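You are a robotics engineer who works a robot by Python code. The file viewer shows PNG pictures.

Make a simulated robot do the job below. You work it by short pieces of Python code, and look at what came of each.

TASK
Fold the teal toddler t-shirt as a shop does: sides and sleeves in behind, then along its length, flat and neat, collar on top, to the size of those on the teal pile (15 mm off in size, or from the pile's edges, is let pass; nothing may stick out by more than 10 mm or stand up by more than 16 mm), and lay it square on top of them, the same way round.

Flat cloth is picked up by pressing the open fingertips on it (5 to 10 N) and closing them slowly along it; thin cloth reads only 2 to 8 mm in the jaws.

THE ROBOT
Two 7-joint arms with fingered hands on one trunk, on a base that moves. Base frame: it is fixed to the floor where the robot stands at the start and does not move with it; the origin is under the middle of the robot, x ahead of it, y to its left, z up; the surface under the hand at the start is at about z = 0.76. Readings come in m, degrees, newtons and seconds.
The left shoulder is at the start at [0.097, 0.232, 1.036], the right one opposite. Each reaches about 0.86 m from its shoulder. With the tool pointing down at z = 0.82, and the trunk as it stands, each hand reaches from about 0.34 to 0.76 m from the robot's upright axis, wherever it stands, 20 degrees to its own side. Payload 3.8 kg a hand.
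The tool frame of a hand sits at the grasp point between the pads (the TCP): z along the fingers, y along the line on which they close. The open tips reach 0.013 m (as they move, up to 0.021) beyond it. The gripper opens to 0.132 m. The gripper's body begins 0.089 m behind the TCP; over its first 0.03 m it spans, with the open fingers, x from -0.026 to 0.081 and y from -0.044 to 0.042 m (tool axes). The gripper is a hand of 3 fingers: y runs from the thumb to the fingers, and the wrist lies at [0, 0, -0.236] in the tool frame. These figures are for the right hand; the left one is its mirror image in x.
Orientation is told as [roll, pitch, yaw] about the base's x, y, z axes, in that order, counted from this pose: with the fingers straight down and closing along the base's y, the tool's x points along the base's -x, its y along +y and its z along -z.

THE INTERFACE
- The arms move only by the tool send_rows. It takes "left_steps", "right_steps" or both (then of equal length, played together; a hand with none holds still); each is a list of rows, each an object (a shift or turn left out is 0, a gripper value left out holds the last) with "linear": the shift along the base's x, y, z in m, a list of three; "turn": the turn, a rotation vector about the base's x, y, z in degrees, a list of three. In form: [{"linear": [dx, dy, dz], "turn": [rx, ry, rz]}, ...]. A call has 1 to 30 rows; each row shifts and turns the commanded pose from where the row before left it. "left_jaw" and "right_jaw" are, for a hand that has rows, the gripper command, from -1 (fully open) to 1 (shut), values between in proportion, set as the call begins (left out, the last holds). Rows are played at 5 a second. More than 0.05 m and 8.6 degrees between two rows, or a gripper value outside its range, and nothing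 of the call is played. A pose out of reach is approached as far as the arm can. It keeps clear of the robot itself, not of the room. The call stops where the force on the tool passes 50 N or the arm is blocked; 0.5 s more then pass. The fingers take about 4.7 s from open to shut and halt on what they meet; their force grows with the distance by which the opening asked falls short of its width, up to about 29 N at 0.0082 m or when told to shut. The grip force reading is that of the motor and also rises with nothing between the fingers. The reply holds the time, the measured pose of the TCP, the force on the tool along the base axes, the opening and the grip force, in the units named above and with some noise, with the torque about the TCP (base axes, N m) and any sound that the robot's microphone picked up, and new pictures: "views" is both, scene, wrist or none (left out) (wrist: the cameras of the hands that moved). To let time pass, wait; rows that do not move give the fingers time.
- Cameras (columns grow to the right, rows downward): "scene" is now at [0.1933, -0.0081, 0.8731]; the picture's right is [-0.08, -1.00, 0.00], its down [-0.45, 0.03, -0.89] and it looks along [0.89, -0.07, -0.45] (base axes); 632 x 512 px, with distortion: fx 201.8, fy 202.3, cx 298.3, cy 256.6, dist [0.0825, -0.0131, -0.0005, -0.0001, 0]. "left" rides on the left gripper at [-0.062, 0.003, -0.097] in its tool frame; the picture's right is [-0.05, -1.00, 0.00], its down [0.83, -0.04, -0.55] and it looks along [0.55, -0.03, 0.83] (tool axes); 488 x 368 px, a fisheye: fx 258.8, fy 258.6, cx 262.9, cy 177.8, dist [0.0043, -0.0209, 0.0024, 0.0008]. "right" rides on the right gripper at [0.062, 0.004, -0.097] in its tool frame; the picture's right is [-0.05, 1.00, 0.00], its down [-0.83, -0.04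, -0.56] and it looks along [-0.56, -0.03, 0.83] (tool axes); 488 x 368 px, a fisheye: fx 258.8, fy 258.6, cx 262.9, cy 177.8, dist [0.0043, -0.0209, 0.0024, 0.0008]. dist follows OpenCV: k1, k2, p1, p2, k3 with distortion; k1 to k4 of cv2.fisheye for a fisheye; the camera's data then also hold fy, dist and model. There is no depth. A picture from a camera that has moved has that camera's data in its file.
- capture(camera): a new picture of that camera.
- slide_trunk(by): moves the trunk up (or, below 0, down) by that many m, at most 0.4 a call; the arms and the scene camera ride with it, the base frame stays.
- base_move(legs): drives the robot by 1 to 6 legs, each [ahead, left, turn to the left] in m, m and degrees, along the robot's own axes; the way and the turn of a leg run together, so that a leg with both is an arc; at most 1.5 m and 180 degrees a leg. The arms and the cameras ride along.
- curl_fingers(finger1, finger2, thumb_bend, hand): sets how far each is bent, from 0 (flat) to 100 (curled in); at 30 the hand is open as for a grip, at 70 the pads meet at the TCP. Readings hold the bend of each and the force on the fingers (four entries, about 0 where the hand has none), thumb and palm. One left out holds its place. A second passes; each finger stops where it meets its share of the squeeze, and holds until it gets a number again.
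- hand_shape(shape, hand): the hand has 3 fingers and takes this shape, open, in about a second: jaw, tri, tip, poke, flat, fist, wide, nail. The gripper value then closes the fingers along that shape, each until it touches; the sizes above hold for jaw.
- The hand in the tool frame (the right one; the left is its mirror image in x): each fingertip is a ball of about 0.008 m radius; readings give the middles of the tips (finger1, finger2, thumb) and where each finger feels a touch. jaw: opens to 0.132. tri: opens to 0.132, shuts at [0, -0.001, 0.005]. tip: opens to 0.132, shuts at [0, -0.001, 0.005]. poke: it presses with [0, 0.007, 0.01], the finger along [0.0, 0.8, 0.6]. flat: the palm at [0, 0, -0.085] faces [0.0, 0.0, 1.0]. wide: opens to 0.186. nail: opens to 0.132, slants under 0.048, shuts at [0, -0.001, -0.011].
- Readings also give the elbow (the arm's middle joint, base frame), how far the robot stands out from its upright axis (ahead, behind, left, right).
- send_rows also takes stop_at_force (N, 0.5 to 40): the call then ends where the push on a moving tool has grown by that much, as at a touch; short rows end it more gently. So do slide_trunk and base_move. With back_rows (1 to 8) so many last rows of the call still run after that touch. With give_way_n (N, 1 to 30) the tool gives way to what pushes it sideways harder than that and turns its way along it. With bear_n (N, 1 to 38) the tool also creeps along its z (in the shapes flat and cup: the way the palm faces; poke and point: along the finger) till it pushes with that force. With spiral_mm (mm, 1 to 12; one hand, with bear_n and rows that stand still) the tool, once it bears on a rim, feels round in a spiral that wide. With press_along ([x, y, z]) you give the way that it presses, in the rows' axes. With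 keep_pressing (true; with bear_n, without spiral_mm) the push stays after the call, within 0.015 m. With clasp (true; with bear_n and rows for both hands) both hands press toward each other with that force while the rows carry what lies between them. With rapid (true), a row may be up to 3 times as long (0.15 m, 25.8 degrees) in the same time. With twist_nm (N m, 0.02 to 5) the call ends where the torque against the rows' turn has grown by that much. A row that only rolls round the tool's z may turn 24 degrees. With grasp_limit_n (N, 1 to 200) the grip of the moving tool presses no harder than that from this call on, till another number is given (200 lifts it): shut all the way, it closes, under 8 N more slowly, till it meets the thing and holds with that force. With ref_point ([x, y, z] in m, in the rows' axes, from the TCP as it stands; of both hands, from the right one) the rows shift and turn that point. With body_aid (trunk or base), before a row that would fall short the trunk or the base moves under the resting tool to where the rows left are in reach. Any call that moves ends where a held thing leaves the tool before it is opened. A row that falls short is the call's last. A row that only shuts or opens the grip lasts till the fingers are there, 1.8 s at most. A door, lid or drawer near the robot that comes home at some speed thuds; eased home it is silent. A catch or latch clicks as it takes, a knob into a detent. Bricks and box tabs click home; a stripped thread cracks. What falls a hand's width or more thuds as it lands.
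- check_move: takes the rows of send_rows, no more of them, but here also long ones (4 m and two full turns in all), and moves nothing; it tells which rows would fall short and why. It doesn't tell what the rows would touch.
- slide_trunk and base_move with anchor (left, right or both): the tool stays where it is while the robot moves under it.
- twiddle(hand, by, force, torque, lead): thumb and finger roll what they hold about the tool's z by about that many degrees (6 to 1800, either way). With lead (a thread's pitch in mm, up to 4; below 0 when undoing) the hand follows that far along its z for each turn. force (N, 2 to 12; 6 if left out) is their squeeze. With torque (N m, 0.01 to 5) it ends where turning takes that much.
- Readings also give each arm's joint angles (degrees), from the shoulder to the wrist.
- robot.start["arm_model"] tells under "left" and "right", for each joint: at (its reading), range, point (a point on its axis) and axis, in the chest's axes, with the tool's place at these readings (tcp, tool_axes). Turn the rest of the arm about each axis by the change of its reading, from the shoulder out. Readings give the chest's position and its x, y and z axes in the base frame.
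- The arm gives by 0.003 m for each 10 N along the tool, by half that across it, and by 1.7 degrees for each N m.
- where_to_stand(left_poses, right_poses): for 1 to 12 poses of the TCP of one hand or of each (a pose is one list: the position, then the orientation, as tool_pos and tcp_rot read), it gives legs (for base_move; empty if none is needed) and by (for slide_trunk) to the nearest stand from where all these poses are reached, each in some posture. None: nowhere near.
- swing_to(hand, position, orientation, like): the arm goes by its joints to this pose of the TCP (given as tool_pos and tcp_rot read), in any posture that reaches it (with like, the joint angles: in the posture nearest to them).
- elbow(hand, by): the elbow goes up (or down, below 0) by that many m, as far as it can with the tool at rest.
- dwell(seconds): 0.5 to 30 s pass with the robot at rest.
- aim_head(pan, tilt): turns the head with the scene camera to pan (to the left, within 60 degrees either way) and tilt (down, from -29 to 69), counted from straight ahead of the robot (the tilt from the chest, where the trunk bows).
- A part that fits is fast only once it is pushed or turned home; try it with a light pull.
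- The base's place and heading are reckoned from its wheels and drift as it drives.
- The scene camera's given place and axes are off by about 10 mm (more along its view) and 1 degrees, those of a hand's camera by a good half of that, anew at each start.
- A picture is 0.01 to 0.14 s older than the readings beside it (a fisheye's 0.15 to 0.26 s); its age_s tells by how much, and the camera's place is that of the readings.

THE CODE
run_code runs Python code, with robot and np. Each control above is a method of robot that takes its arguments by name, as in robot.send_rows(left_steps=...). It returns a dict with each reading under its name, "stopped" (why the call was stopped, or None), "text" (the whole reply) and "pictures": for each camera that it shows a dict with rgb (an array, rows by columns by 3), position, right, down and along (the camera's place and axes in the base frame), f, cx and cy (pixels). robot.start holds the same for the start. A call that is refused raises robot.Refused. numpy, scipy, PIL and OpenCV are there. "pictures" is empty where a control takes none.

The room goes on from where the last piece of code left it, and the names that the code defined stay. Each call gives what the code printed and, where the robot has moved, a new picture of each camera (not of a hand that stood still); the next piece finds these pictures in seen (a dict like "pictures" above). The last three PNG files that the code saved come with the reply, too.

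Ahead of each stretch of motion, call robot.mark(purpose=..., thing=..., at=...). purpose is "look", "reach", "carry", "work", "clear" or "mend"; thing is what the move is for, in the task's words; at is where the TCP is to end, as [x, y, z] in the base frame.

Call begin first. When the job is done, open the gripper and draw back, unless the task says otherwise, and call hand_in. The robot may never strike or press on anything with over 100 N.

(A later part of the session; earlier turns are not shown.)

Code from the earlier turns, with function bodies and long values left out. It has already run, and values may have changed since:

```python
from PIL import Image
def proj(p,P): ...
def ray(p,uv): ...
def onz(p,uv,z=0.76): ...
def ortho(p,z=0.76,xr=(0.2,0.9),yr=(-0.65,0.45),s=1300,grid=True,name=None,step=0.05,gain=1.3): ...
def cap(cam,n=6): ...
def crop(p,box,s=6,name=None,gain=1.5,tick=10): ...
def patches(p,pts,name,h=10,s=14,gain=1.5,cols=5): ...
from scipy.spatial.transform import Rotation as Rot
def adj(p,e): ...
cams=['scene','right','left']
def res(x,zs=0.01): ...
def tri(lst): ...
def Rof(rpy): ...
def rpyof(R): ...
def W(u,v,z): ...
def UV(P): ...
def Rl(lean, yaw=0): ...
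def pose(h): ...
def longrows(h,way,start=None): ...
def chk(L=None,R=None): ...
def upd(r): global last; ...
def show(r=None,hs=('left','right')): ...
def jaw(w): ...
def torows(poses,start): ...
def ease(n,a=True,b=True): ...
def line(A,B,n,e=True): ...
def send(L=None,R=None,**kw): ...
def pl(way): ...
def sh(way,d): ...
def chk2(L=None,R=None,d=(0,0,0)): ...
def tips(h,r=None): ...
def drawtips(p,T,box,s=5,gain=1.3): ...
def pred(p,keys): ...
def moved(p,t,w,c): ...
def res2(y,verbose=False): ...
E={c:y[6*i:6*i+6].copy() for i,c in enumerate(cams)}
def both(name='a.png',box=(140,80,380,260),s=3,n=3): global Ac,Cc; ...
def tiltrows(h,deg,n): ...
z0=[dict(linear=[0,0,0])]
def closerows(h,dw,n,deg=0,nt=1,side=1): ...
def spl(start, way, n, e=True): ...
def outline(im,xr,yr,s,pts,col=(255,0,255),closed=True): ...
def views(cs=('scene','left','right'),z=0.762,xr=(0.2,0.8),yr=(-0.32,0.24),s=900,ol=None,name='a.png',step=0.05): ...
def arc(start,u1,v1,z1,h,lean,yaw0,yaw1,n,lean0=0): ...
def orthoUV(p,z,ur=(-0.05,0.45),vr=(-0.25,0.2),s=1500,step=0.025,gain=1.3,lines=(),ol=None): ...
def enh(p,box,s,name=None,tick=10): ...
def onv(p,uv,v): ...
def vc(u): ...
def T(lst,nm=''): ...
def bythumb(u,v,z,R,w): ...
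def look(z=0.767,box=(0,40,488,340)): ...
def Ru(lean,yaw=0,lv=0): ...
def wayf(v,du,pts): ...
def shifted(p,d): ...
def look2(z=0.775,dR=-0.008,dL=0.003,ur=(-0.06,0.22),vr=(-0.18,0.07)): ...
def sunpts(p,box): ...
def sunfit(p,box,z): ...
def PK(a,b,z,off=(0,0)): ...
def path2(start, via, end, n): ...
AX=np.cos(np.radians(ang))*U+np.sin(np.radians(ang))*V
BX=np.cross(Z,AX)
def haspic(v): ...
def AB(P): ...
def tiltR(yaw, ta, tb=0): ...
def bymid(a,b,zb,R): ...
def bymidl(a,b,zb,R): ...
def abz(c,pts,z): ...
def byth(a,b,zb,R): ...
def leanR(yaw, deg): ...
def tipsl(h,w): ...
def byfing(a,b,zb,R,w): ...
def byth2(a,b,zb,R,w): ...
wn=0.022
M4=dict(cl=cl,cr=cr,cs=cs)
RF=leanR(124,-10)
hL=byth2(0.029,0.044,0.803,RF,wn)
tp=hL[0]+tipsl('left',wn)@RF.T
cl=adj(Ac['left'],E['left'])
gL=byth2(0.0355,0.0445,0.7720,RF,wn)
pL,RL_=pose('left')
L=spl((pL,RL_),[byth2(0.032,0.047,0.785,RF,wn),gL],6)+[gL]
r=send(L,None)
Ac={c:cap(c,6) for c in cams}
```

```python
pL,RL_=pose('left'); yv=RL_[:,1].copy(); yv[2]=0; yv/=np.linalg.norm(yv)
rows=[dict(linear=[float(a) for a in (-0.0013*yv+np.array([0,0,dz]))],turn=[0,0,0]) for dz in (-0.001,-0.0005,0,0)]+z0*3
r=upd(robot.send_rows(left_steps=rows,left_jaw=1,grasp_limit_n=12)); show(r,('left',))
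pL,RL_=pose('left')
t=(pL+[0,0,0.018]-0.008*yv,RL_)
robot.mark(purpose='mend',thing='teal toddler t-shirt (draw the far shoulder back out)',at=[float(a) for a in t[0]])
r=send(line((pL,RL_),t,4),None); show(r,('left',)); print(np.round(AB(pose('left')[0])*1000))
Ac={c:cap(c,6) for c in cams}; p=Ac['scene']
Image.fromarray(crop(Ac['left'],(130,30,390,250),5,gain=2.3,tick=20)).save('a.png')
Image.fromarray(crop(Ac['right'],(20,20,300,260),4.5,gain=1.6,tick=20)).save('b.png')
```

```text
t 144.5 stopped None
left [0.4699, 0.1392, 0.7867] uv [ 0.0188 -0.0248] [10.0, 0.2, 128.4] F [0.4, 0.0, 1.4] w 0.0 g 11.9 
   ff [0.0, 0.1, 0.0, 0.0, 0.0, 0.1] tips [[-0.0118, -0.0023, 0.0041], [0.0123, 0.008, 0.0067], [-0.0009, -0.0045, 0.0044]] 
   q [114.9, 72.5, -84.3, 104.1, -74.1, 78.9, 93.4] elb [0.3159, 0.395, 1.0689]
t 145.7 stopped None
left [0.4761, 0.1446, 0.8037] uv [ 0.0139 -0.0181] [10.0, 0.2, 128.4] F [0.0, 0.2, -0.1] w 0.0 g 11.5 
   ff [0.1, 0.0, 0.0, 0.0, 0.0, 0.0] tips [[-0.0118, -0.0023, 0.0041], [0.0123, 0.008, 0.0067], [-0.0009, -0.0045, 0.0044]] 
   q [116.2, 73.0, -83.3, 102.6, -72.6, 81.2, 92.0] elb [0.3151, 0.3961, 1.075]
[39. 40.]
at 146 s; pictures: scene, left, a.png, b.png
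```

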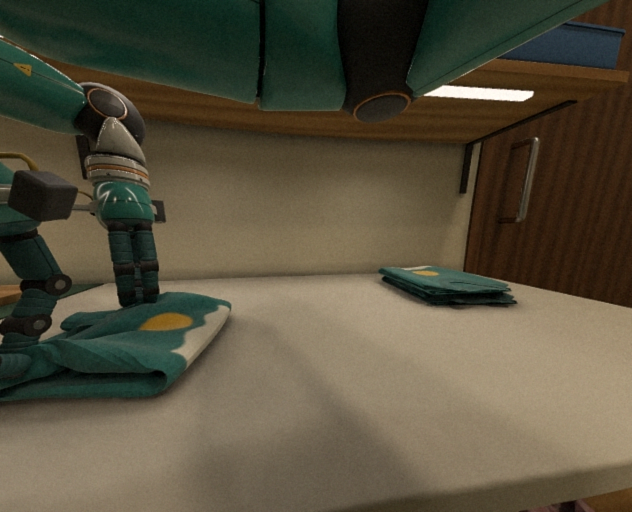

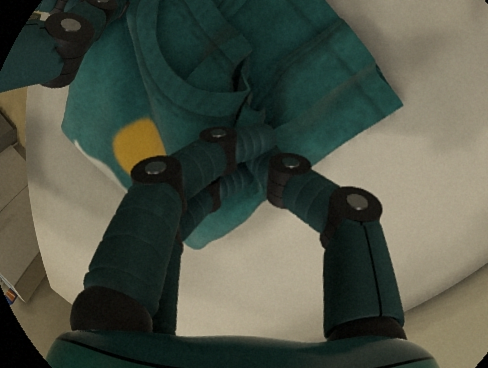

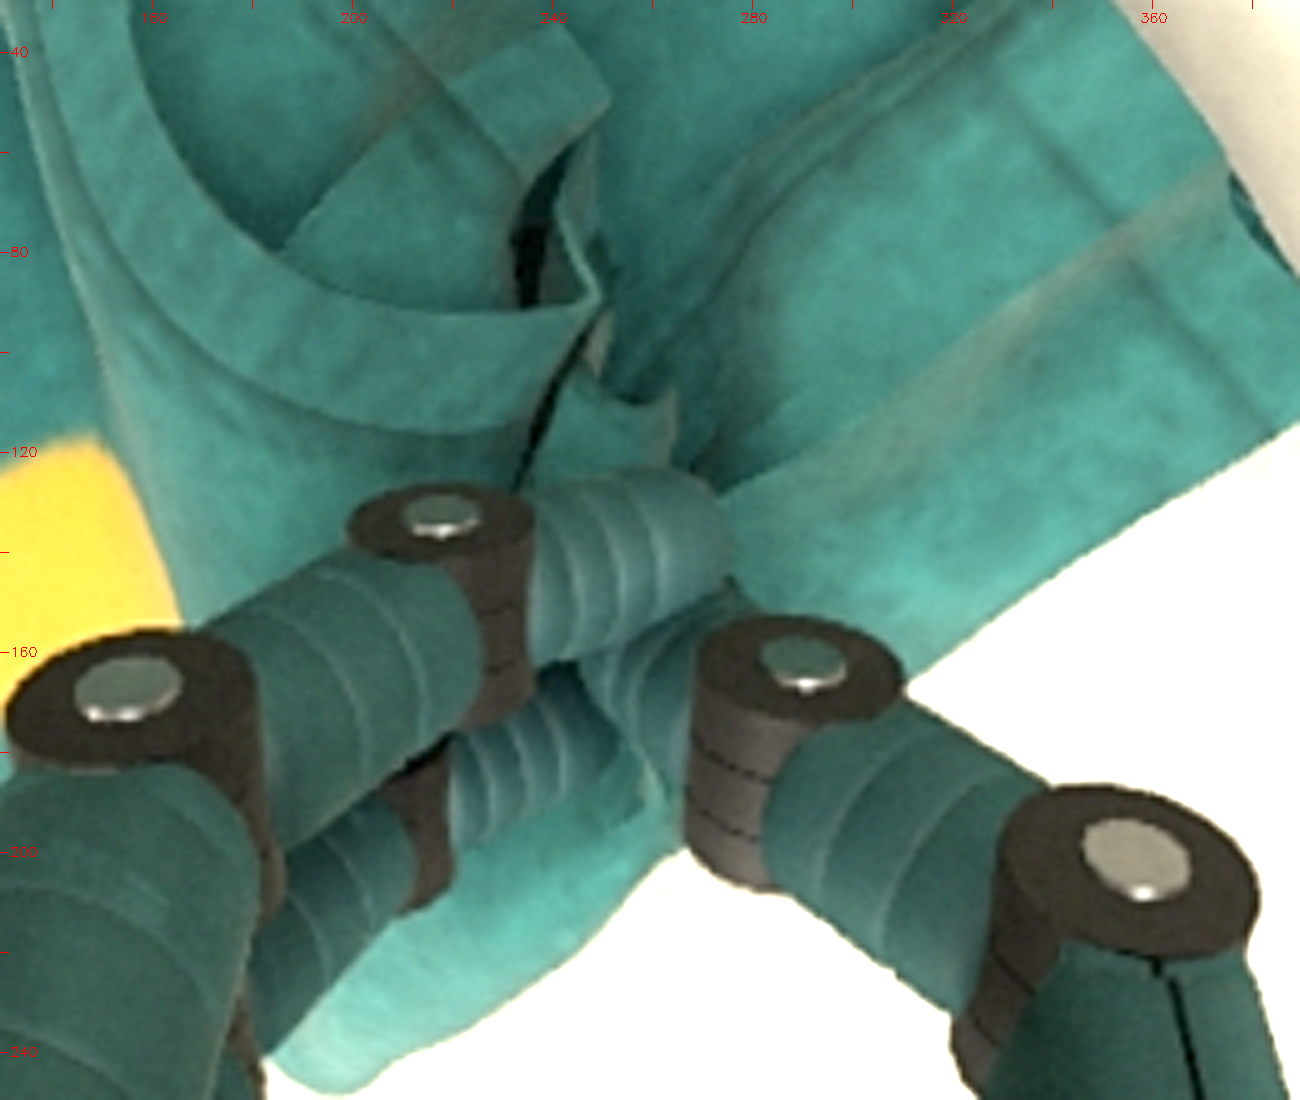

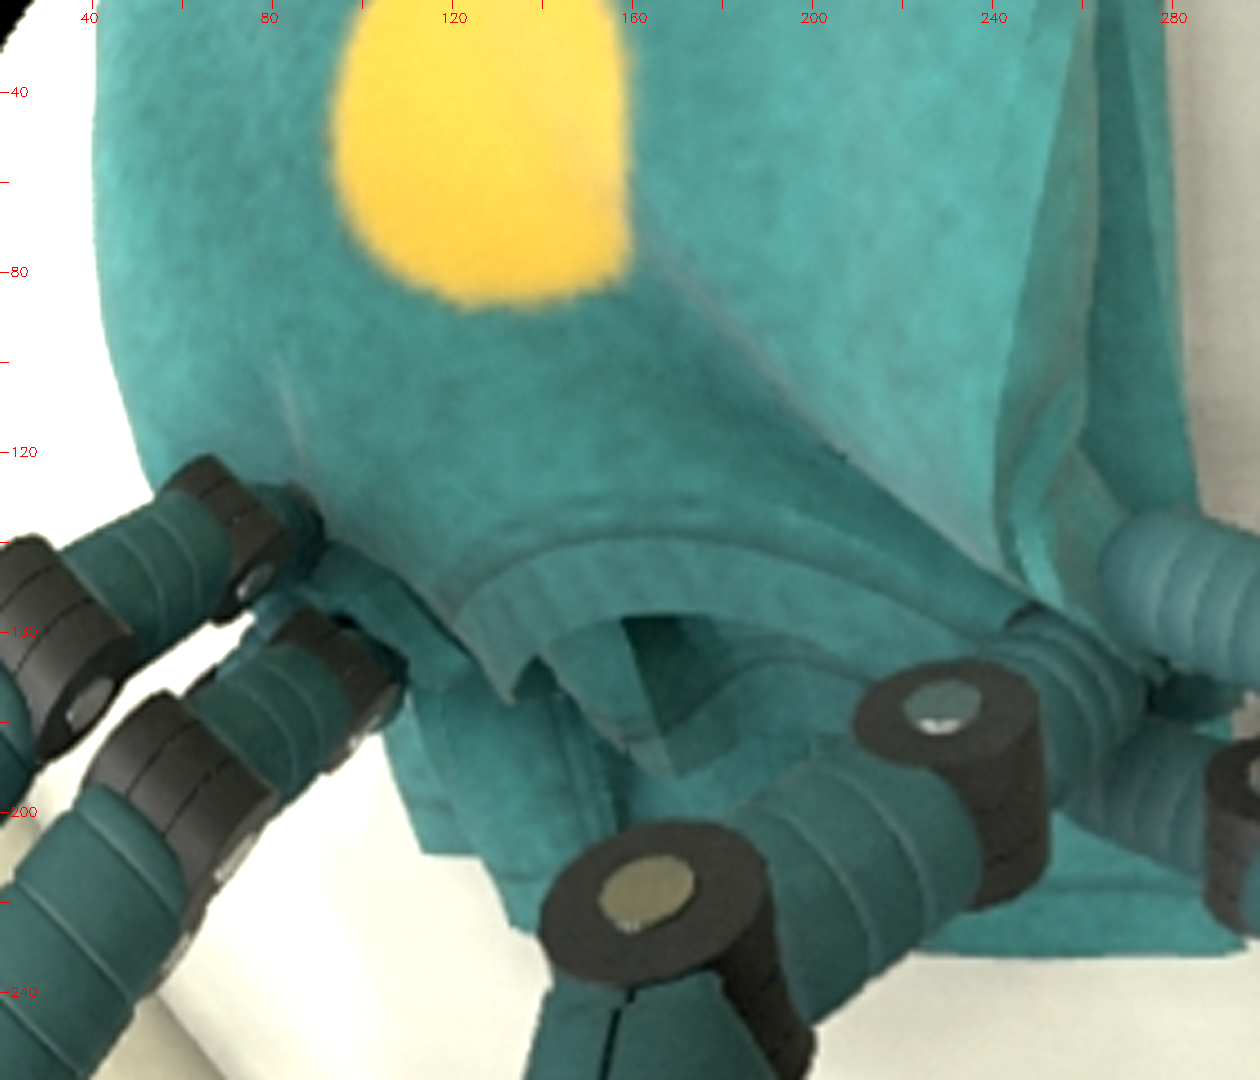

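```python
pL,RL_=pose('left'); pR,RR_=pose('right')
tL=(PK(0.033,0.064,0.815),leanR(82,-9))
tR=(PK(0.042,-0.072,0.814),RR_)
L=path2((pL,RL_),(PK(0.036,0.052,0.814),tL[1]),tL,9); Rr=line((pR,RR_),tR,9)
chk2([tL],[tR])
r=send(L,Rr); show(r)
Ac={c:cap(c,6) for c in cams}; p=Ac['scene']
Image.fromarray(crop(Ac['left'],(30,0,390,290),4,gain=2.2,tick=20)).save('a.png')
Image.fromarray(crop(Ac['right'],(20,0,340,280),4,gain=1.6,tick=20)).save('b.png')
Image.fromarray(crop(p,(0,270,280,420),5,gain=2.0,tick=10)).save('c.png')
```

```text
every row is in reach
t 147.9 stopped None
left [0.5008, 0.1498, 0.815] uv [0.0108 0.0069] [8.9, -0.2, 86.9] F [0.1, -0.2, 0.3] w 0.0 g 12.2 
   ff [0.1, 0.1, 0.0, 0.0, 0.0, 0.1] tips [[-0.0118, -0.0023, 0.0041], [0.0119, 0.0075, 0.007], [-0.0009, -0.0045, 0.0044]] 
   q [117.5, 66.7, -82.0, 94.2, -75.4, 90.3, 50.0] elb [0.337, 0.3671, 1.074]
right [0.3642, 0.1466, 0.8139] uv [ 0.0026 -0.1295] [-9.8, 0.3, 84.9] F [0.2, 0.2, -0.3] w 0.0 g 12.1 
   ff [0.1, 0.0, 0.0, 0.0, 0.1, 0.1] tips [[0.0112, 0.0077, 0.0062], [-0.0117, 0.0007, 0.003], [0.0004, -0.0051, 0.0046]] 
   q [127.1, 7.1, -75.0, 83.7, 83.1, -93.3, -71.5] elb [0.366, -0.145, 1.046]
at 148 s; pictures: scene, right, left, a.png, b.png, c.png
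```

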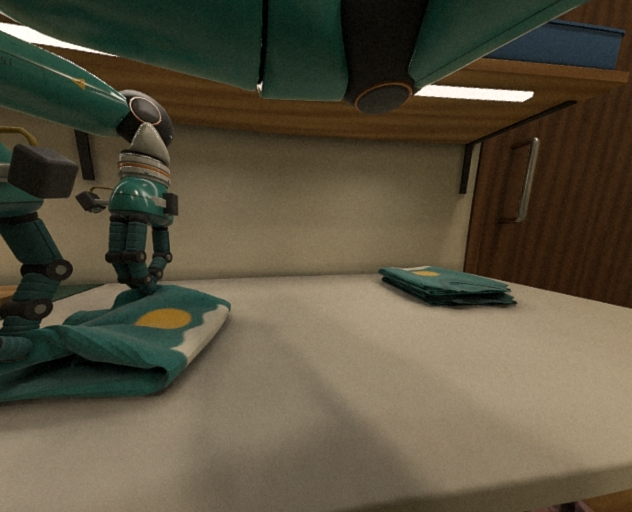

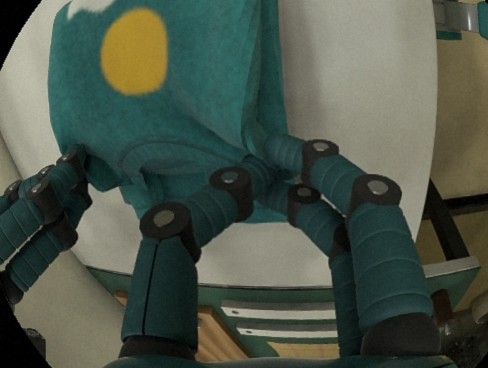

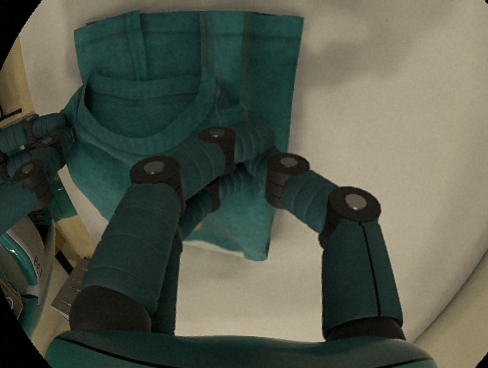

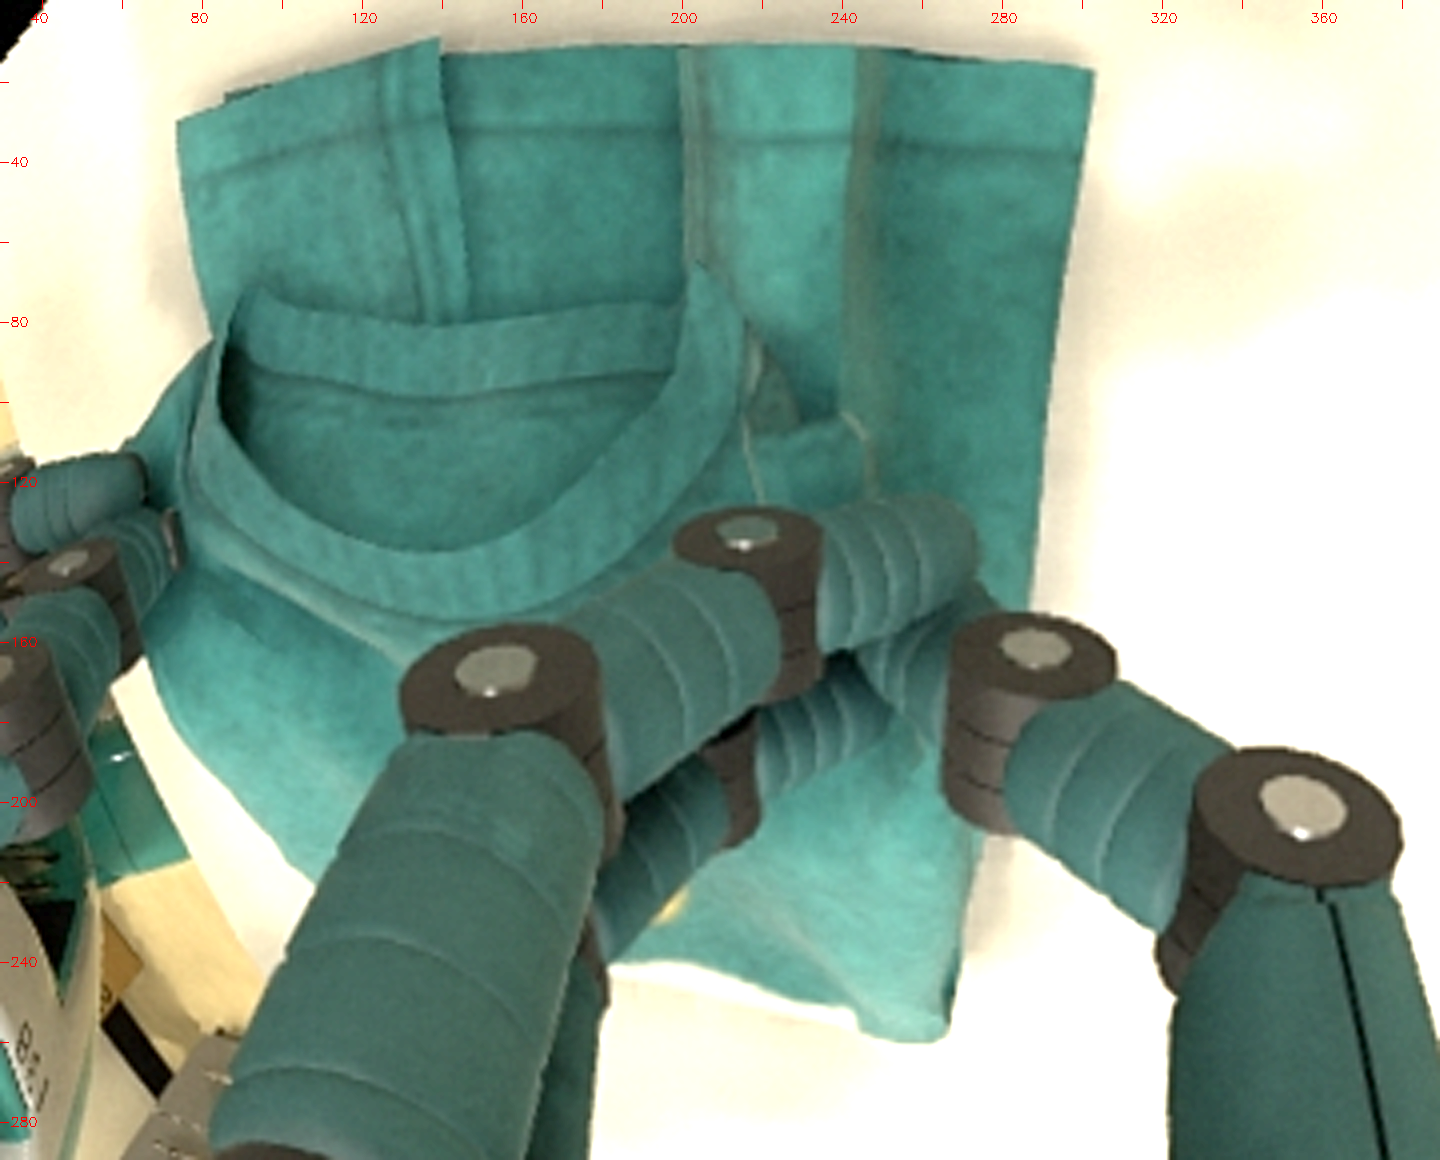

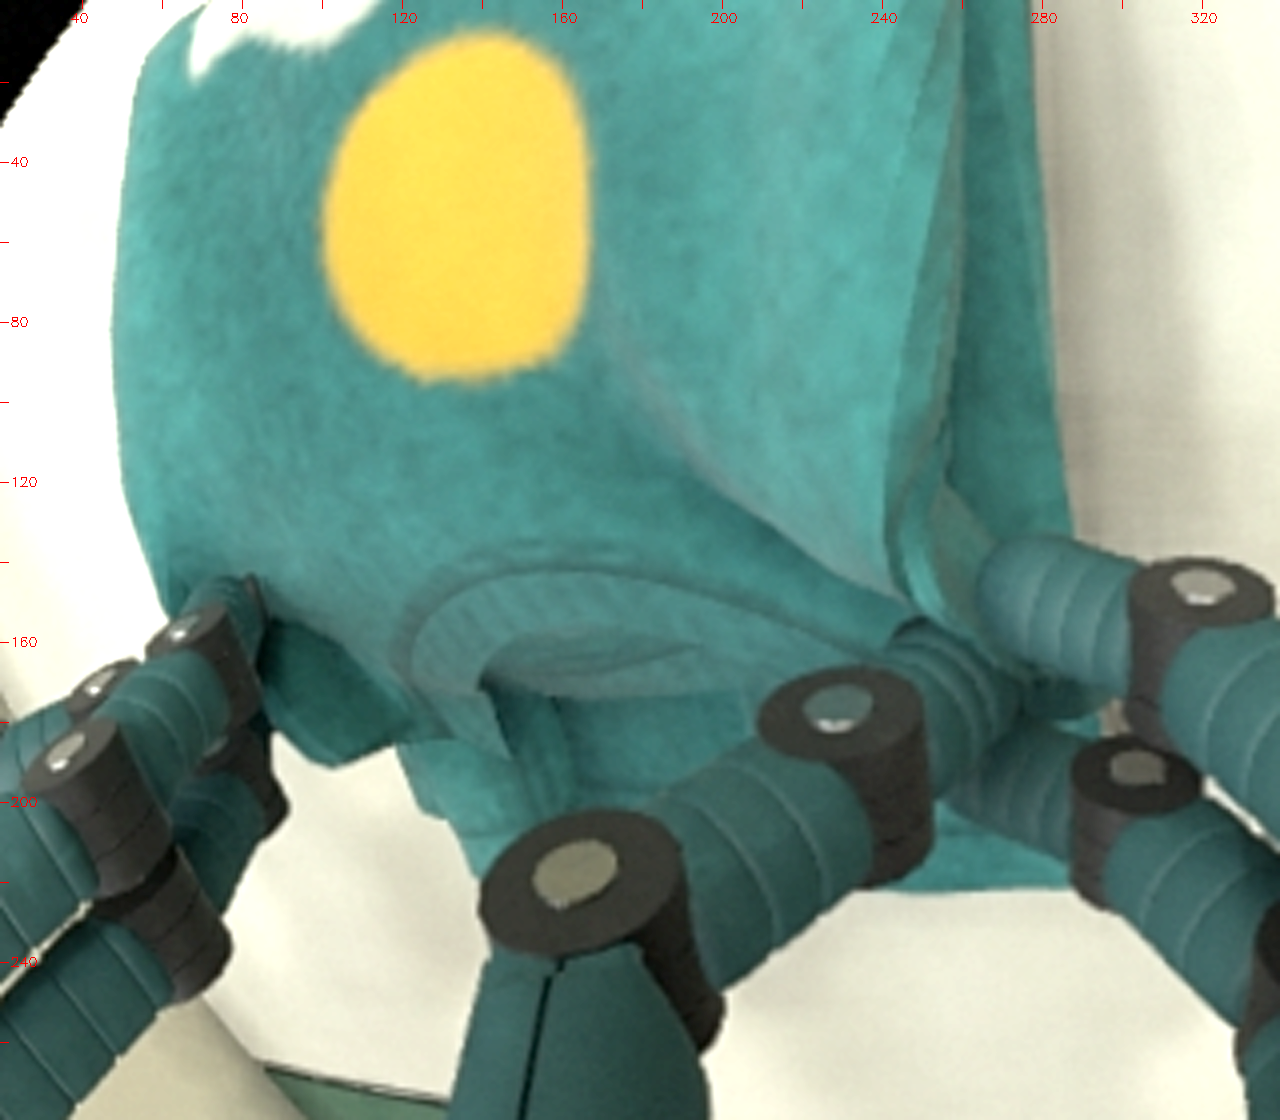

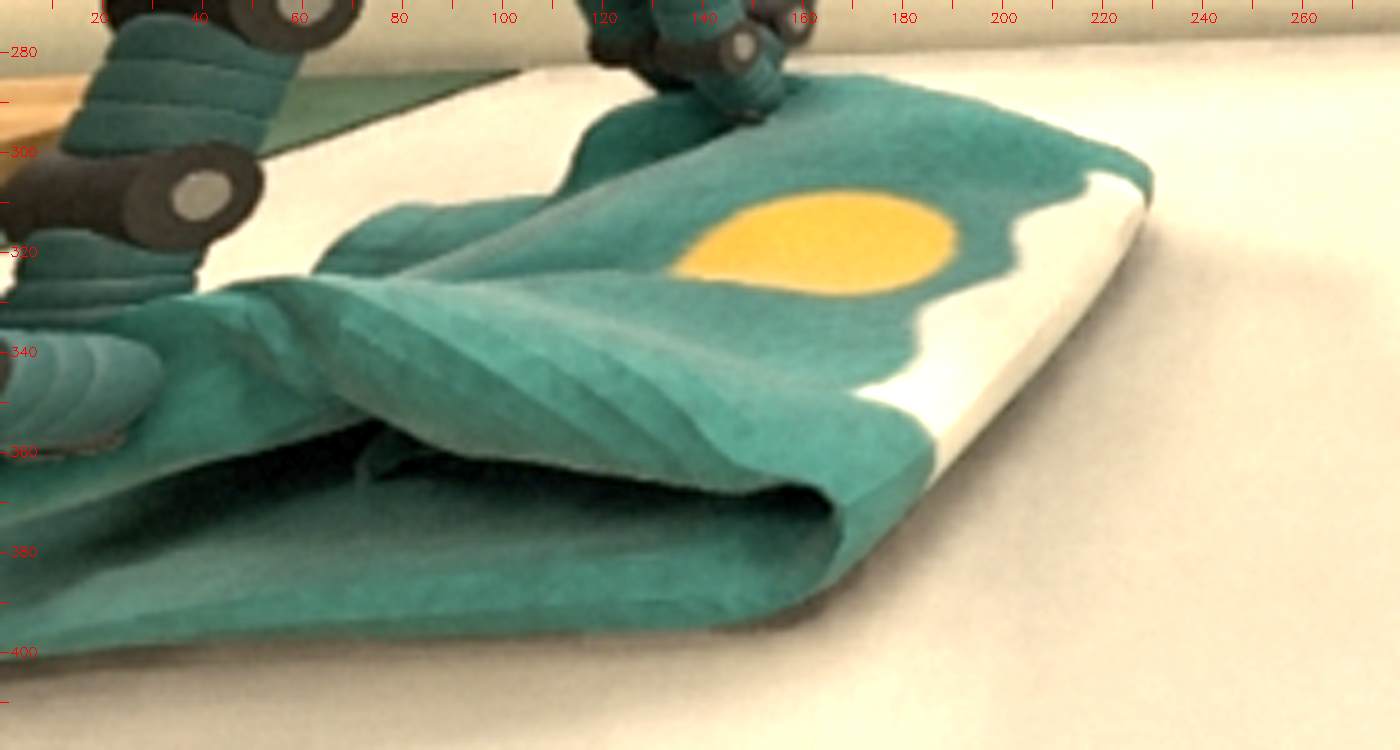

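```python
cl=adj(Ac['left'],E['left']); cr=adj(Ac['right'],E['right']); cs=adj(p,E['scene'])
M5=dict(cl=cl,cr=cr,cs=cs)
print('left cam: hem',abz(cl,[(74,30),(170,12),(302,17)],0.764),'far edge',abz(cl,[(294,70),(288,140),(274,212),(267,250)],0.766))
print('right cam: near edge',abz(cr,[(277,2),(282,80),(287,130)],0.765),'hem',abz(cr,[(245,223),(285,222),(124,202)],0.763))
print('scene: near edge',abz(cs,[(0,401),(60,398),(120,396),(145,395)],0.761),'fold',abz(cs,[(172,380),(200,350),(222,322),(229,311)],0.768))
for z in (0.772,0.78,0.79,0.80):
    print(z,'tips L',abz(cl,[(92,71),(203,65),(145,81),(140,154),(242,103)],z),'R',abz(cr,[(147,189),(160,141),(102,191)],z))
crs=shifted(cr,-0.012*AX-0.008*BX)
for nm,a,b in [('far tip',(203,65),(147,189)),('neck seam low',(140,154),(165,141)),('far sh corner',(243,103),(102,191)),('far hem corner',(302,17),(124,202))]:
    X,e=tri([(cl,a),(crs,b)]); print(nm,np.round(AB(X)*1000),X[2],e)
X,e=tri([(cs,(163,318)),(crs,(134,52))]); print('sun',np.round(AB(X)*1000),X[2],e)
print(np.round(AB(tips('left'))*1000).tolist(),np.round(AB(tips('right'))*1000).tolist())
Image.fromarray(np.hstack([crop(cl,(0,90,130,230),6,2.2,20),drawtips(cl,tips('right'),(0,90,130,230),6,2.2)])).save('a.png')
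```

```text
left cam: hem [[-46.0, -93.0], [-43.0, -0.0], [-39.0, 83.0]] far edge [[-6.0, 80.0], [41.0, 80.0], [105.0, 75.0], [153.0, 71.0]]
right cam: near edge [[125.0, -78.0], [77.0, -77.0], [44.0, -78.0]] hem [[-43.0, -37.0], [-39.0, -72.0], [-27.0, 89.0]]
scene: near edge [[27.0, -80.0], [70.0, -81.0], [116.0, -83.0], [136.0, -84.0]] fold [[153.0, -78.0], [158.0, -36.0], [159.0, 29.0], [157.0, 66.0]]
0.772 tips L [[-9.0, -68.0], [-7.0, 25.0], [2.0, -18.0], [60.0, -33.0], [16.0, 50.0]] R [[-2.0, 43.0], [42.0, 13.0], [-7.0, 104.0]]
0.78 tips L [[-10.0, -60.0], [-9.0, 29.0], [0.0, -13.0], [55.0, -27.0], [14.0, 52.0]] R [[4.0, 35.0], [46.0, 8.0], [-1.0, 93.0]]
0.79 tips L [[-12.0, -50.0], [-10.0, 32.0], [-2.0, -6.0], [49.0, -19.0], [10.0, 54.0]] R [[12.0, 26.0], [51.0, 0.0], [7.0, 80.0]]
0.8 tips L [[-13.0, -40.0], [-12.0, 36.0], [-4.0, 1.0], [43.0, -11.0], [7.0, 56.0]] R [[19.0, 17.0], [55.0, -7.0], [15.0, 66.0]]
far tip [-9. 28.] 0.7791 [array([0., 0.]), array([0., 0.])]
neck seam low [ 43. -15.] 0.7968 [array([-1.8, -2.4]), array([-2.4, -2.3])]
far sh corner [ 6. 57.] 0.8019 [array([-1.3, -2. ]), array([-1.1, -0.9])]
far hem corner [-39.  82.] 0.7624 [array([-0.4, -0.6]), array([-0.3, -0.3])]
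sun [99. -2.] 0.7885 [array([-1.8,  1.2]), array([-2.8, -1.3])]
[[21.0, 66.0], [45.0, 56.0], [32.0, 68.0]] [[53.0, -79.0], [30.0, -71.0], [42.0, -66.0]]
Traceback (most recent call last):
  File "code109", line 13, in <module>
    Image.fromarray(np.hstack([crop(cl,(0,90,130,230),6,2.2,20),drawtips(cl,tips('right'),(0,90,130,230),6,2.2)])).save('a.png')
                               ~~~~^^^^^^^^^^^^^^^^^^^^^^^^^^^^
  File "code3", line 21, in crop
    if name: Image.fromarray(im).save(name)
             ~~~~~~~~~~~~~~~~~~~~~~~~^^^^^^
ValueError: unknown file extension:
at 148 s; pictures: none, as the robot has not moved
```

```python
pL,RL_=pose('left'); pR,RR_=pose('right')
def pitch(R,d): return Rot.from_rotvec(BX*np.radians(d)).as_matrix()@R
m1L=(PK(0.029,0.077,0.816),pitch(RL_,14)); m1R=(PK(0.038,-0.063,0.815),pitch(RR_,14))
eL=(PK(0.028,0.077,0.796),pitch(RL_,8)); eR=(PK(0.037,-0.063,0.794),pitch(RR_,8))
L=line((pL,RL_),m1L,5)+line(m1L,eL,5); Rr=line((pR,RR_),m1R,5)+line(m1R,eR,5)
chk2([m1L,eL],[m1R,eR])
robot.mark(purpose='mend',thing='teal toddler t-shirt (lay the collar half down again)',at=[float(a) for a in eL[0]])
r=send(L,Rr); show(r)
Ac={c:cap(c,6) for c in cams}; p=Ac['scene']
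Image.fromarray(crop(Ac['left'],(30,0,390,290),4,gain=2.2,tick=20)).save('a.png')
Image.fromarray(crop(Ac['right'],(20,0,340,280),4,gain=1.6,tick=20)).save('b.png')
Image.fromarray(crop(p,(0,270,280,420),5,gain=2.0,tick=10)).save('c.png')
```

```text
every row is in reach
t 150.2 stopped None
left [0.5132, 0.1542, 0.7966] uv [0.0075 0.0196] [8.8, -8.2, 86.8] F [-0.1, -0.6, 0.4] w 0.0 g 12.0 
   ff [0.1, 0.0, 0.1, 0.0, 0.0, 0.0] tips [[-0.0118, -0.0023, 0.0041], [0.0119, 0.0075, 0.007], [-0.0009, -0.0045, 0.0044]] 
   q [118.9, 61.5, -86.3, 90.7, -80.2, 92.7, 52.0] elb [0.3529, 0.3422, 1.0709]
right [0.3728, 0.151, 0.7945] uv [-0.0011 -0.1205] [-9.3, -7.5, 84.8] F [0.3, -0.1, 0.0] w 0.0 g 12.2 
   ff [0.0, 0.0, 0.0, 0.0, 0.0, 0.0] tips [[0.0112, 0.0077, 0.0062], [-0.0117, 0.0007, 0.003], [0.0004, -0.0051, 0.0046]] 
   q [122.3, 11.1, -75.0, 89.4, 77.4, -86.5, -69.6] elb [0.3769, -0.1719, 1.025]
at 150 s; pictures: scene, right, left, a.png, b.png, c.png
```

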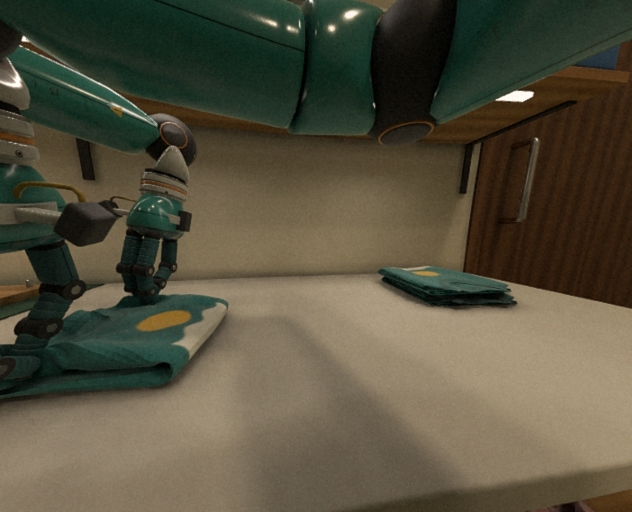

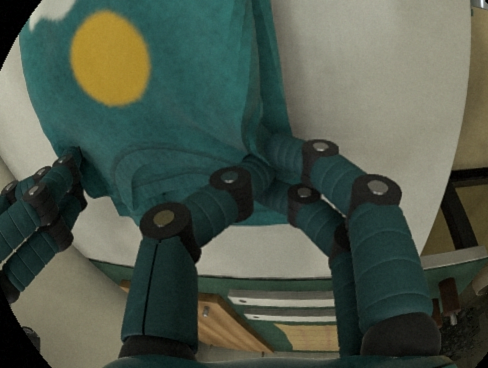

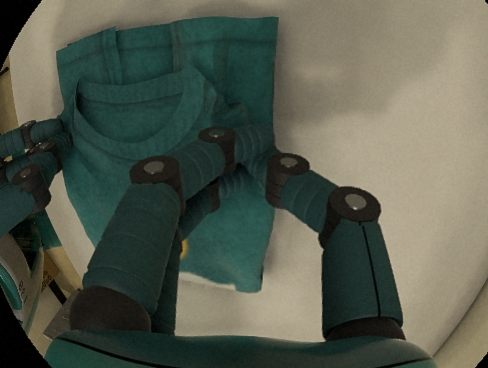

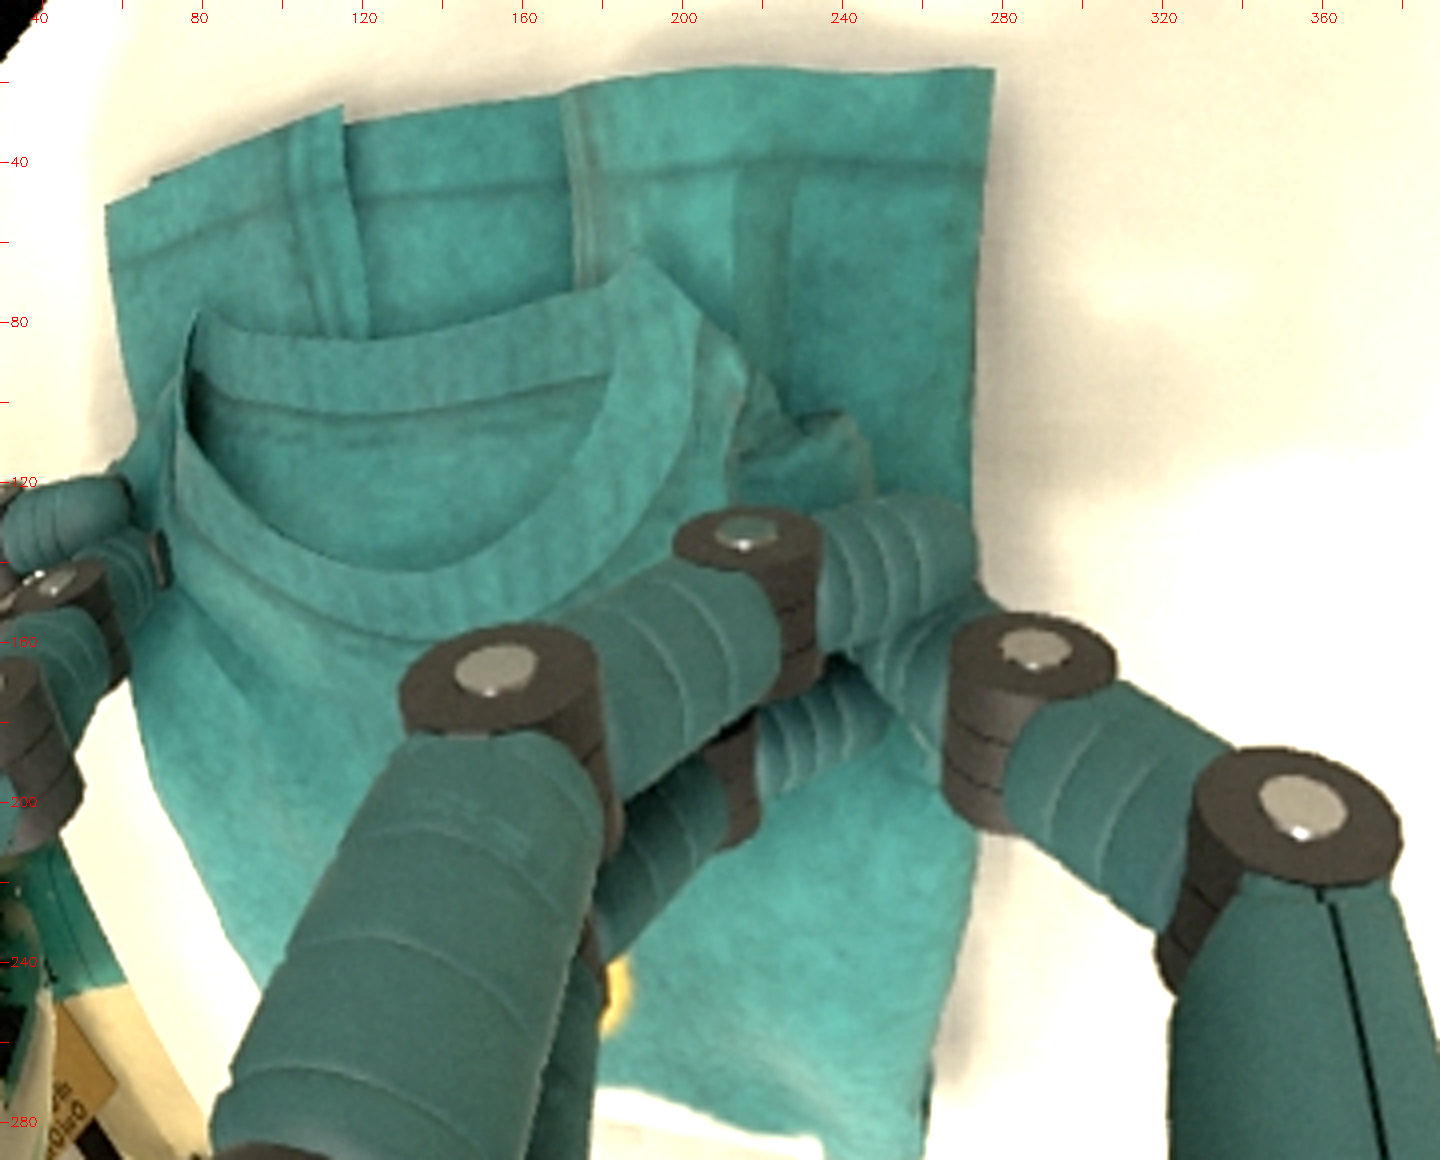

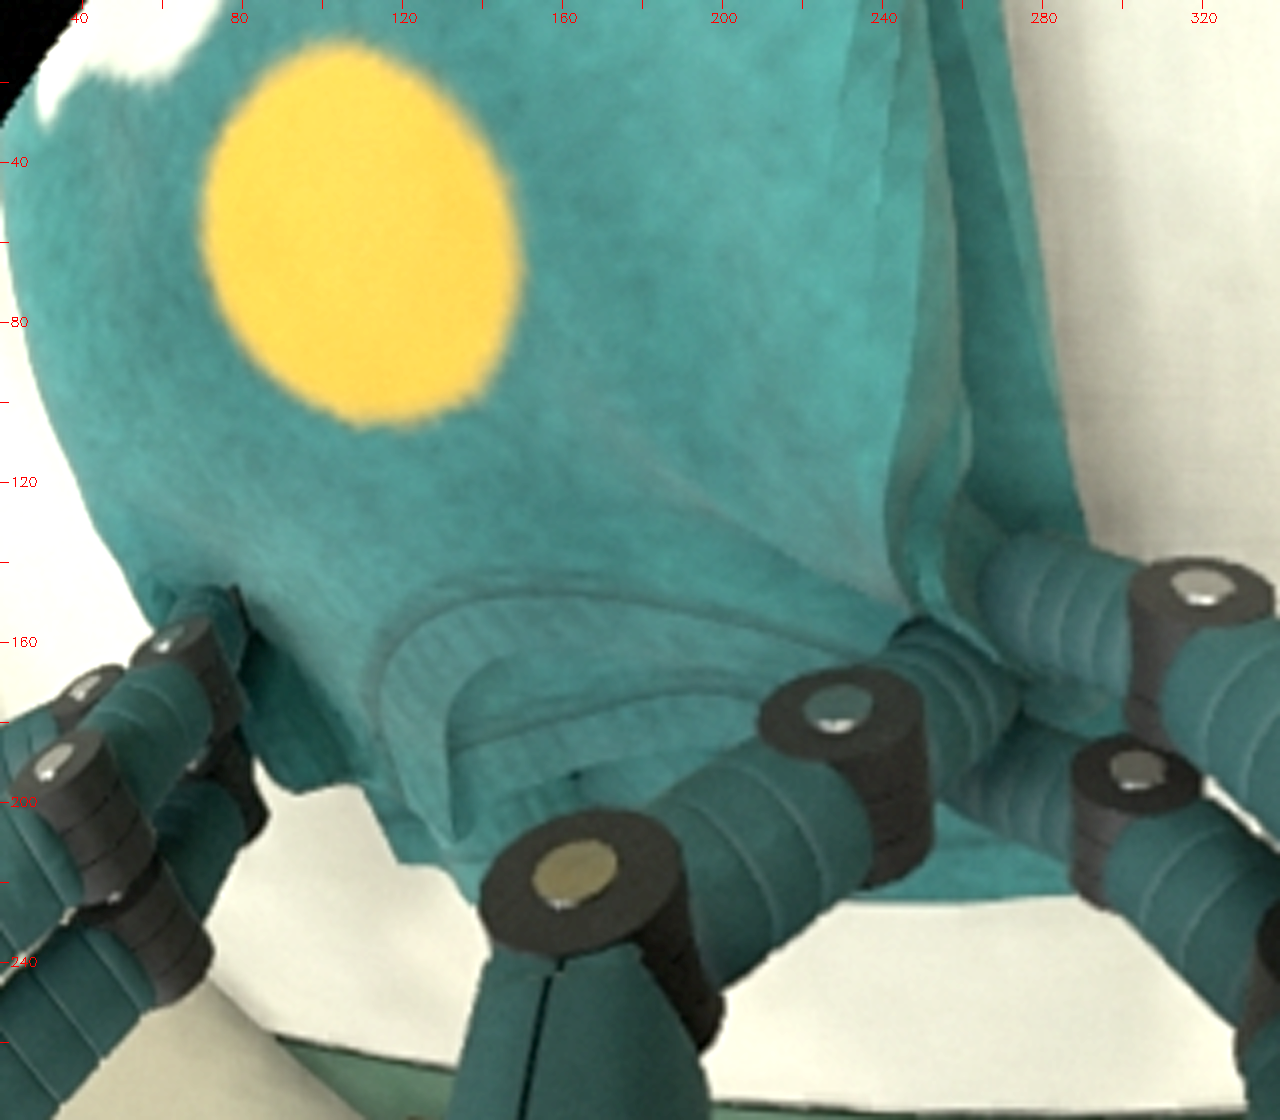

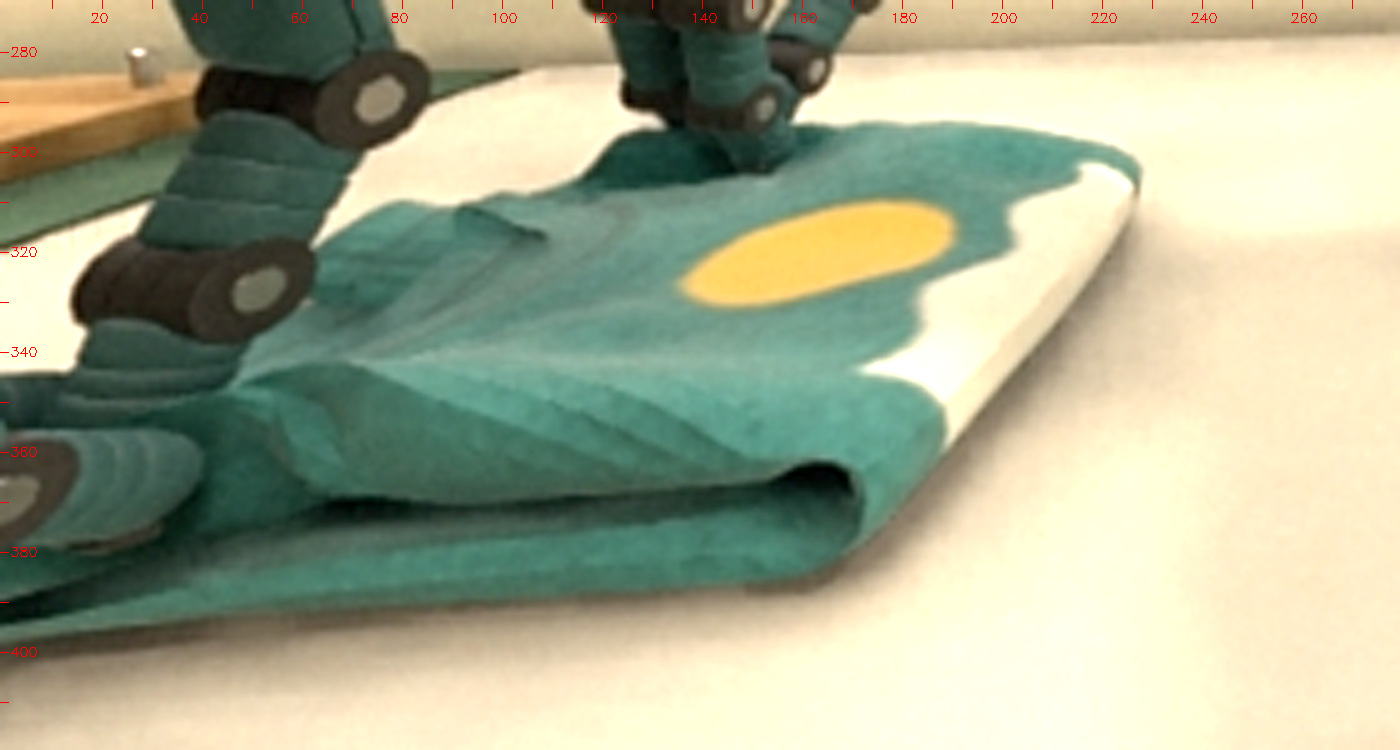

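```python
cl=adj(Ac['left'],E['left']); cr=adj(Ac['right'],E['right']); cs=adj(p,E['scene'])
M6=dict(cl=cl,cr=cr,cs=cs)
print('left cam: hem',abz(cl,[(56,51),(145,26),(278,17)],0.764),'far edge',abz(cl,[(273,70),(272,130),(262,270)],0.766))
print('right cam: near edge',abz(cr,[(270,2),(282,80),(291,130)],0.765),'hem',abz(cr,[(245,225),(285,223),(120,215)],0.763))
print('scene: near edge',abz(cs,[(0,397),(60,393),(120,389),(158,386)],0.761),'fold',abz(cs,[(178,372),(200,345),(220,320),(227,308)],0.768))
crs=shifted(cr,-0.012*AX-0.008*BX)
for nm,a,b in [('far tip',(188,64),(133,211)),('neck seam low',(135,159),(155,147)),('far sh corner',(241,103),(93,198)),('far hem corner',(278,17),(120,215))]:
    X,e=tri([(cl,a),(crs,b)]); print(nm,np.round(AB(X)*1000),X[2],e)
X,e=tri([(cs,(164,320)),(crs,(110,58))]); print('sun',np.round(AB(X)*1000),X[2],e)
for z in (0.772,0.778,0.784): print(z,'near tip',abz(cl,[(80,77),(130,84)],z))
print('near top edge (right frame)',abz(cr,[(251,2),(258,70),(262,118),(290,170)],0.777))
```

```text
left cam: hem [[-43.0, -97.0], [-46.0, -2.0], [-48.0, 82.0]] far edge [[-17.0, 81.0], [18.0, 83.0], [132.0, 83.0]]
right cam: near edge [[115.0, -69.0], [75.0, -71.0], [45.0, -74.0]] hem [[-46.0, -32.0], [-41.0, -65.0], [-47.0, 103.0]]
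scene: near edge [[21.0, -76.0], [64.0, -75.0], [110.0, -75.0], [140.0, -75.0]] fold [[153.0, -68.0], [154.0, -26.0], [154.0, 35.0], [150.0, 79.0]]
far tip [-19.  40.] 0.7873 [array([-0.2, -0.3]), array([-0.2, -0.2])]
neck seam low [37. -3.] 0.7824 [array([-1.8, -2.3]), array([-2.3, -2.2])]
far sh corner [-1. 69.] 0.7934 [array([-0.3, -0.4]), array([-0.2, -0.2])]
far hem corner [-47.  82.] 0.7717 [array([-0.7, -1. ]), array([-0.5, -0.5])]
sun [94.  7.] 0.782 [array([-1.9,  1.4]), array([-3.8, -1.1])]
0.772 near tip [[-17.0, -57.0], [-9.0, -8.0]]
0.778 near tip [[-17.0, -50.0], [-9.0, -4.0]]
0.784 near tip [[-18.0, -44.0], [-10.0, 0.0]]
near top edge (right frame) [[116.0, -63.0], [84.0, -62.0], [59.0, -61.0], [25.0, -73.0]]
at 150 s; pictures: none, as the robot has not moved
```

```python
pL,RL_=pose('left'); pR,RR_=pose('right')
eL=(pL+0.017*BX-0.001*AX+[0,0,-0.003],pitch(RL_,-5)); eR=(pR-0.016*BX-0.001*AX+[0,0,-0.001],pitch(RR_,-5))
L=[(pL,RL_)]+line((pL,RL_),eL,6,e=False)+[eL]; Rr=[(pR,RR_)]+line((pR,RR_),eR,6,e=False)+[eR]
robot.mark(purpose='mend',thing='teal toddler t-shirt (let the shoulders go)',at=[float(a) for a in eL[0]])
r=send(L,Rr,left_jaw=jaw(0.032),right_jaw=jaw(0.032),grasp_limit_n=200); show(r)
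print(np.round(AB(tips('left'))*1000).tolist(),tips('left')[:,2],np.round(AB(tips('right'))*1000).tolist(),tips('right')[:,2])
Ac={c:cap(c,6) for c in cams}; p=Ac['scene']
Image.fromarray(crop(Ac['left'],(0,0,360,290),4,gain=2.2,tick=20)).save('a.png')
Image.fromarray(crop(Ac['right'],(20,0,340,280),4,gain=1.6,tick=20)).save('b.png')
Image.fromarray(crop(p,(0,270,280,420),5,gain=2.0,tick=10)).save('c.png')
```

```text
t 153.0 stopped None
left [0.5301, 0.1552, 0.7931] uv [0.0079 0.0366] [8.9, -2.9, 86.8] F [0.7, -0.4, 0.5] w 0.0328 g 0.0 
   ff [0.1, 0.1, 0.0, 0.1, 0.0, 0.1] tips [[-0.0118, 0.0234, 0.0053], [0.0123, 0.0242, 0.0047], [-0.0001, -0.025, 0.0043]] 
   q [116.9, 61.9, -84.4, 86.0, -78.2, 90.4, 46.2] elb [0.3518, 0.347, 1.0629]
right [0.3561, 0.1527, 0.793] uv [-0.0042 -0.137 ] [-9.7, -2.8, 84.8] F [0.0, 0.3, -0.2] w 0.0323 g 0.0 
   ff [0.0, 0.0, 0.1, 0.1, 0.1, 0.1] tips [[0.0121, 0.0244, 0.0048], [-0.0119, 0.0246, 0.0052], [0.0003, -0.025, 0.0043]] 
   q [124.1, 7.2, -75.8, 86.6, 79.4, -90.3, -68.8] elb [0.3682, -0.1489, 1.029]
[[14.0, 70.0], [38.0, 69.0], [26.0, 118.0]] [0.7920831  0.79157944 0.78499947] [[46.0, -104.0], [23.0, -103.0], [38.0, -55.0]] [0.78357696 0.78432188 0.79295909]
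at 153 s; pictures: scene, right, left, a.png, b.png, c.png
```

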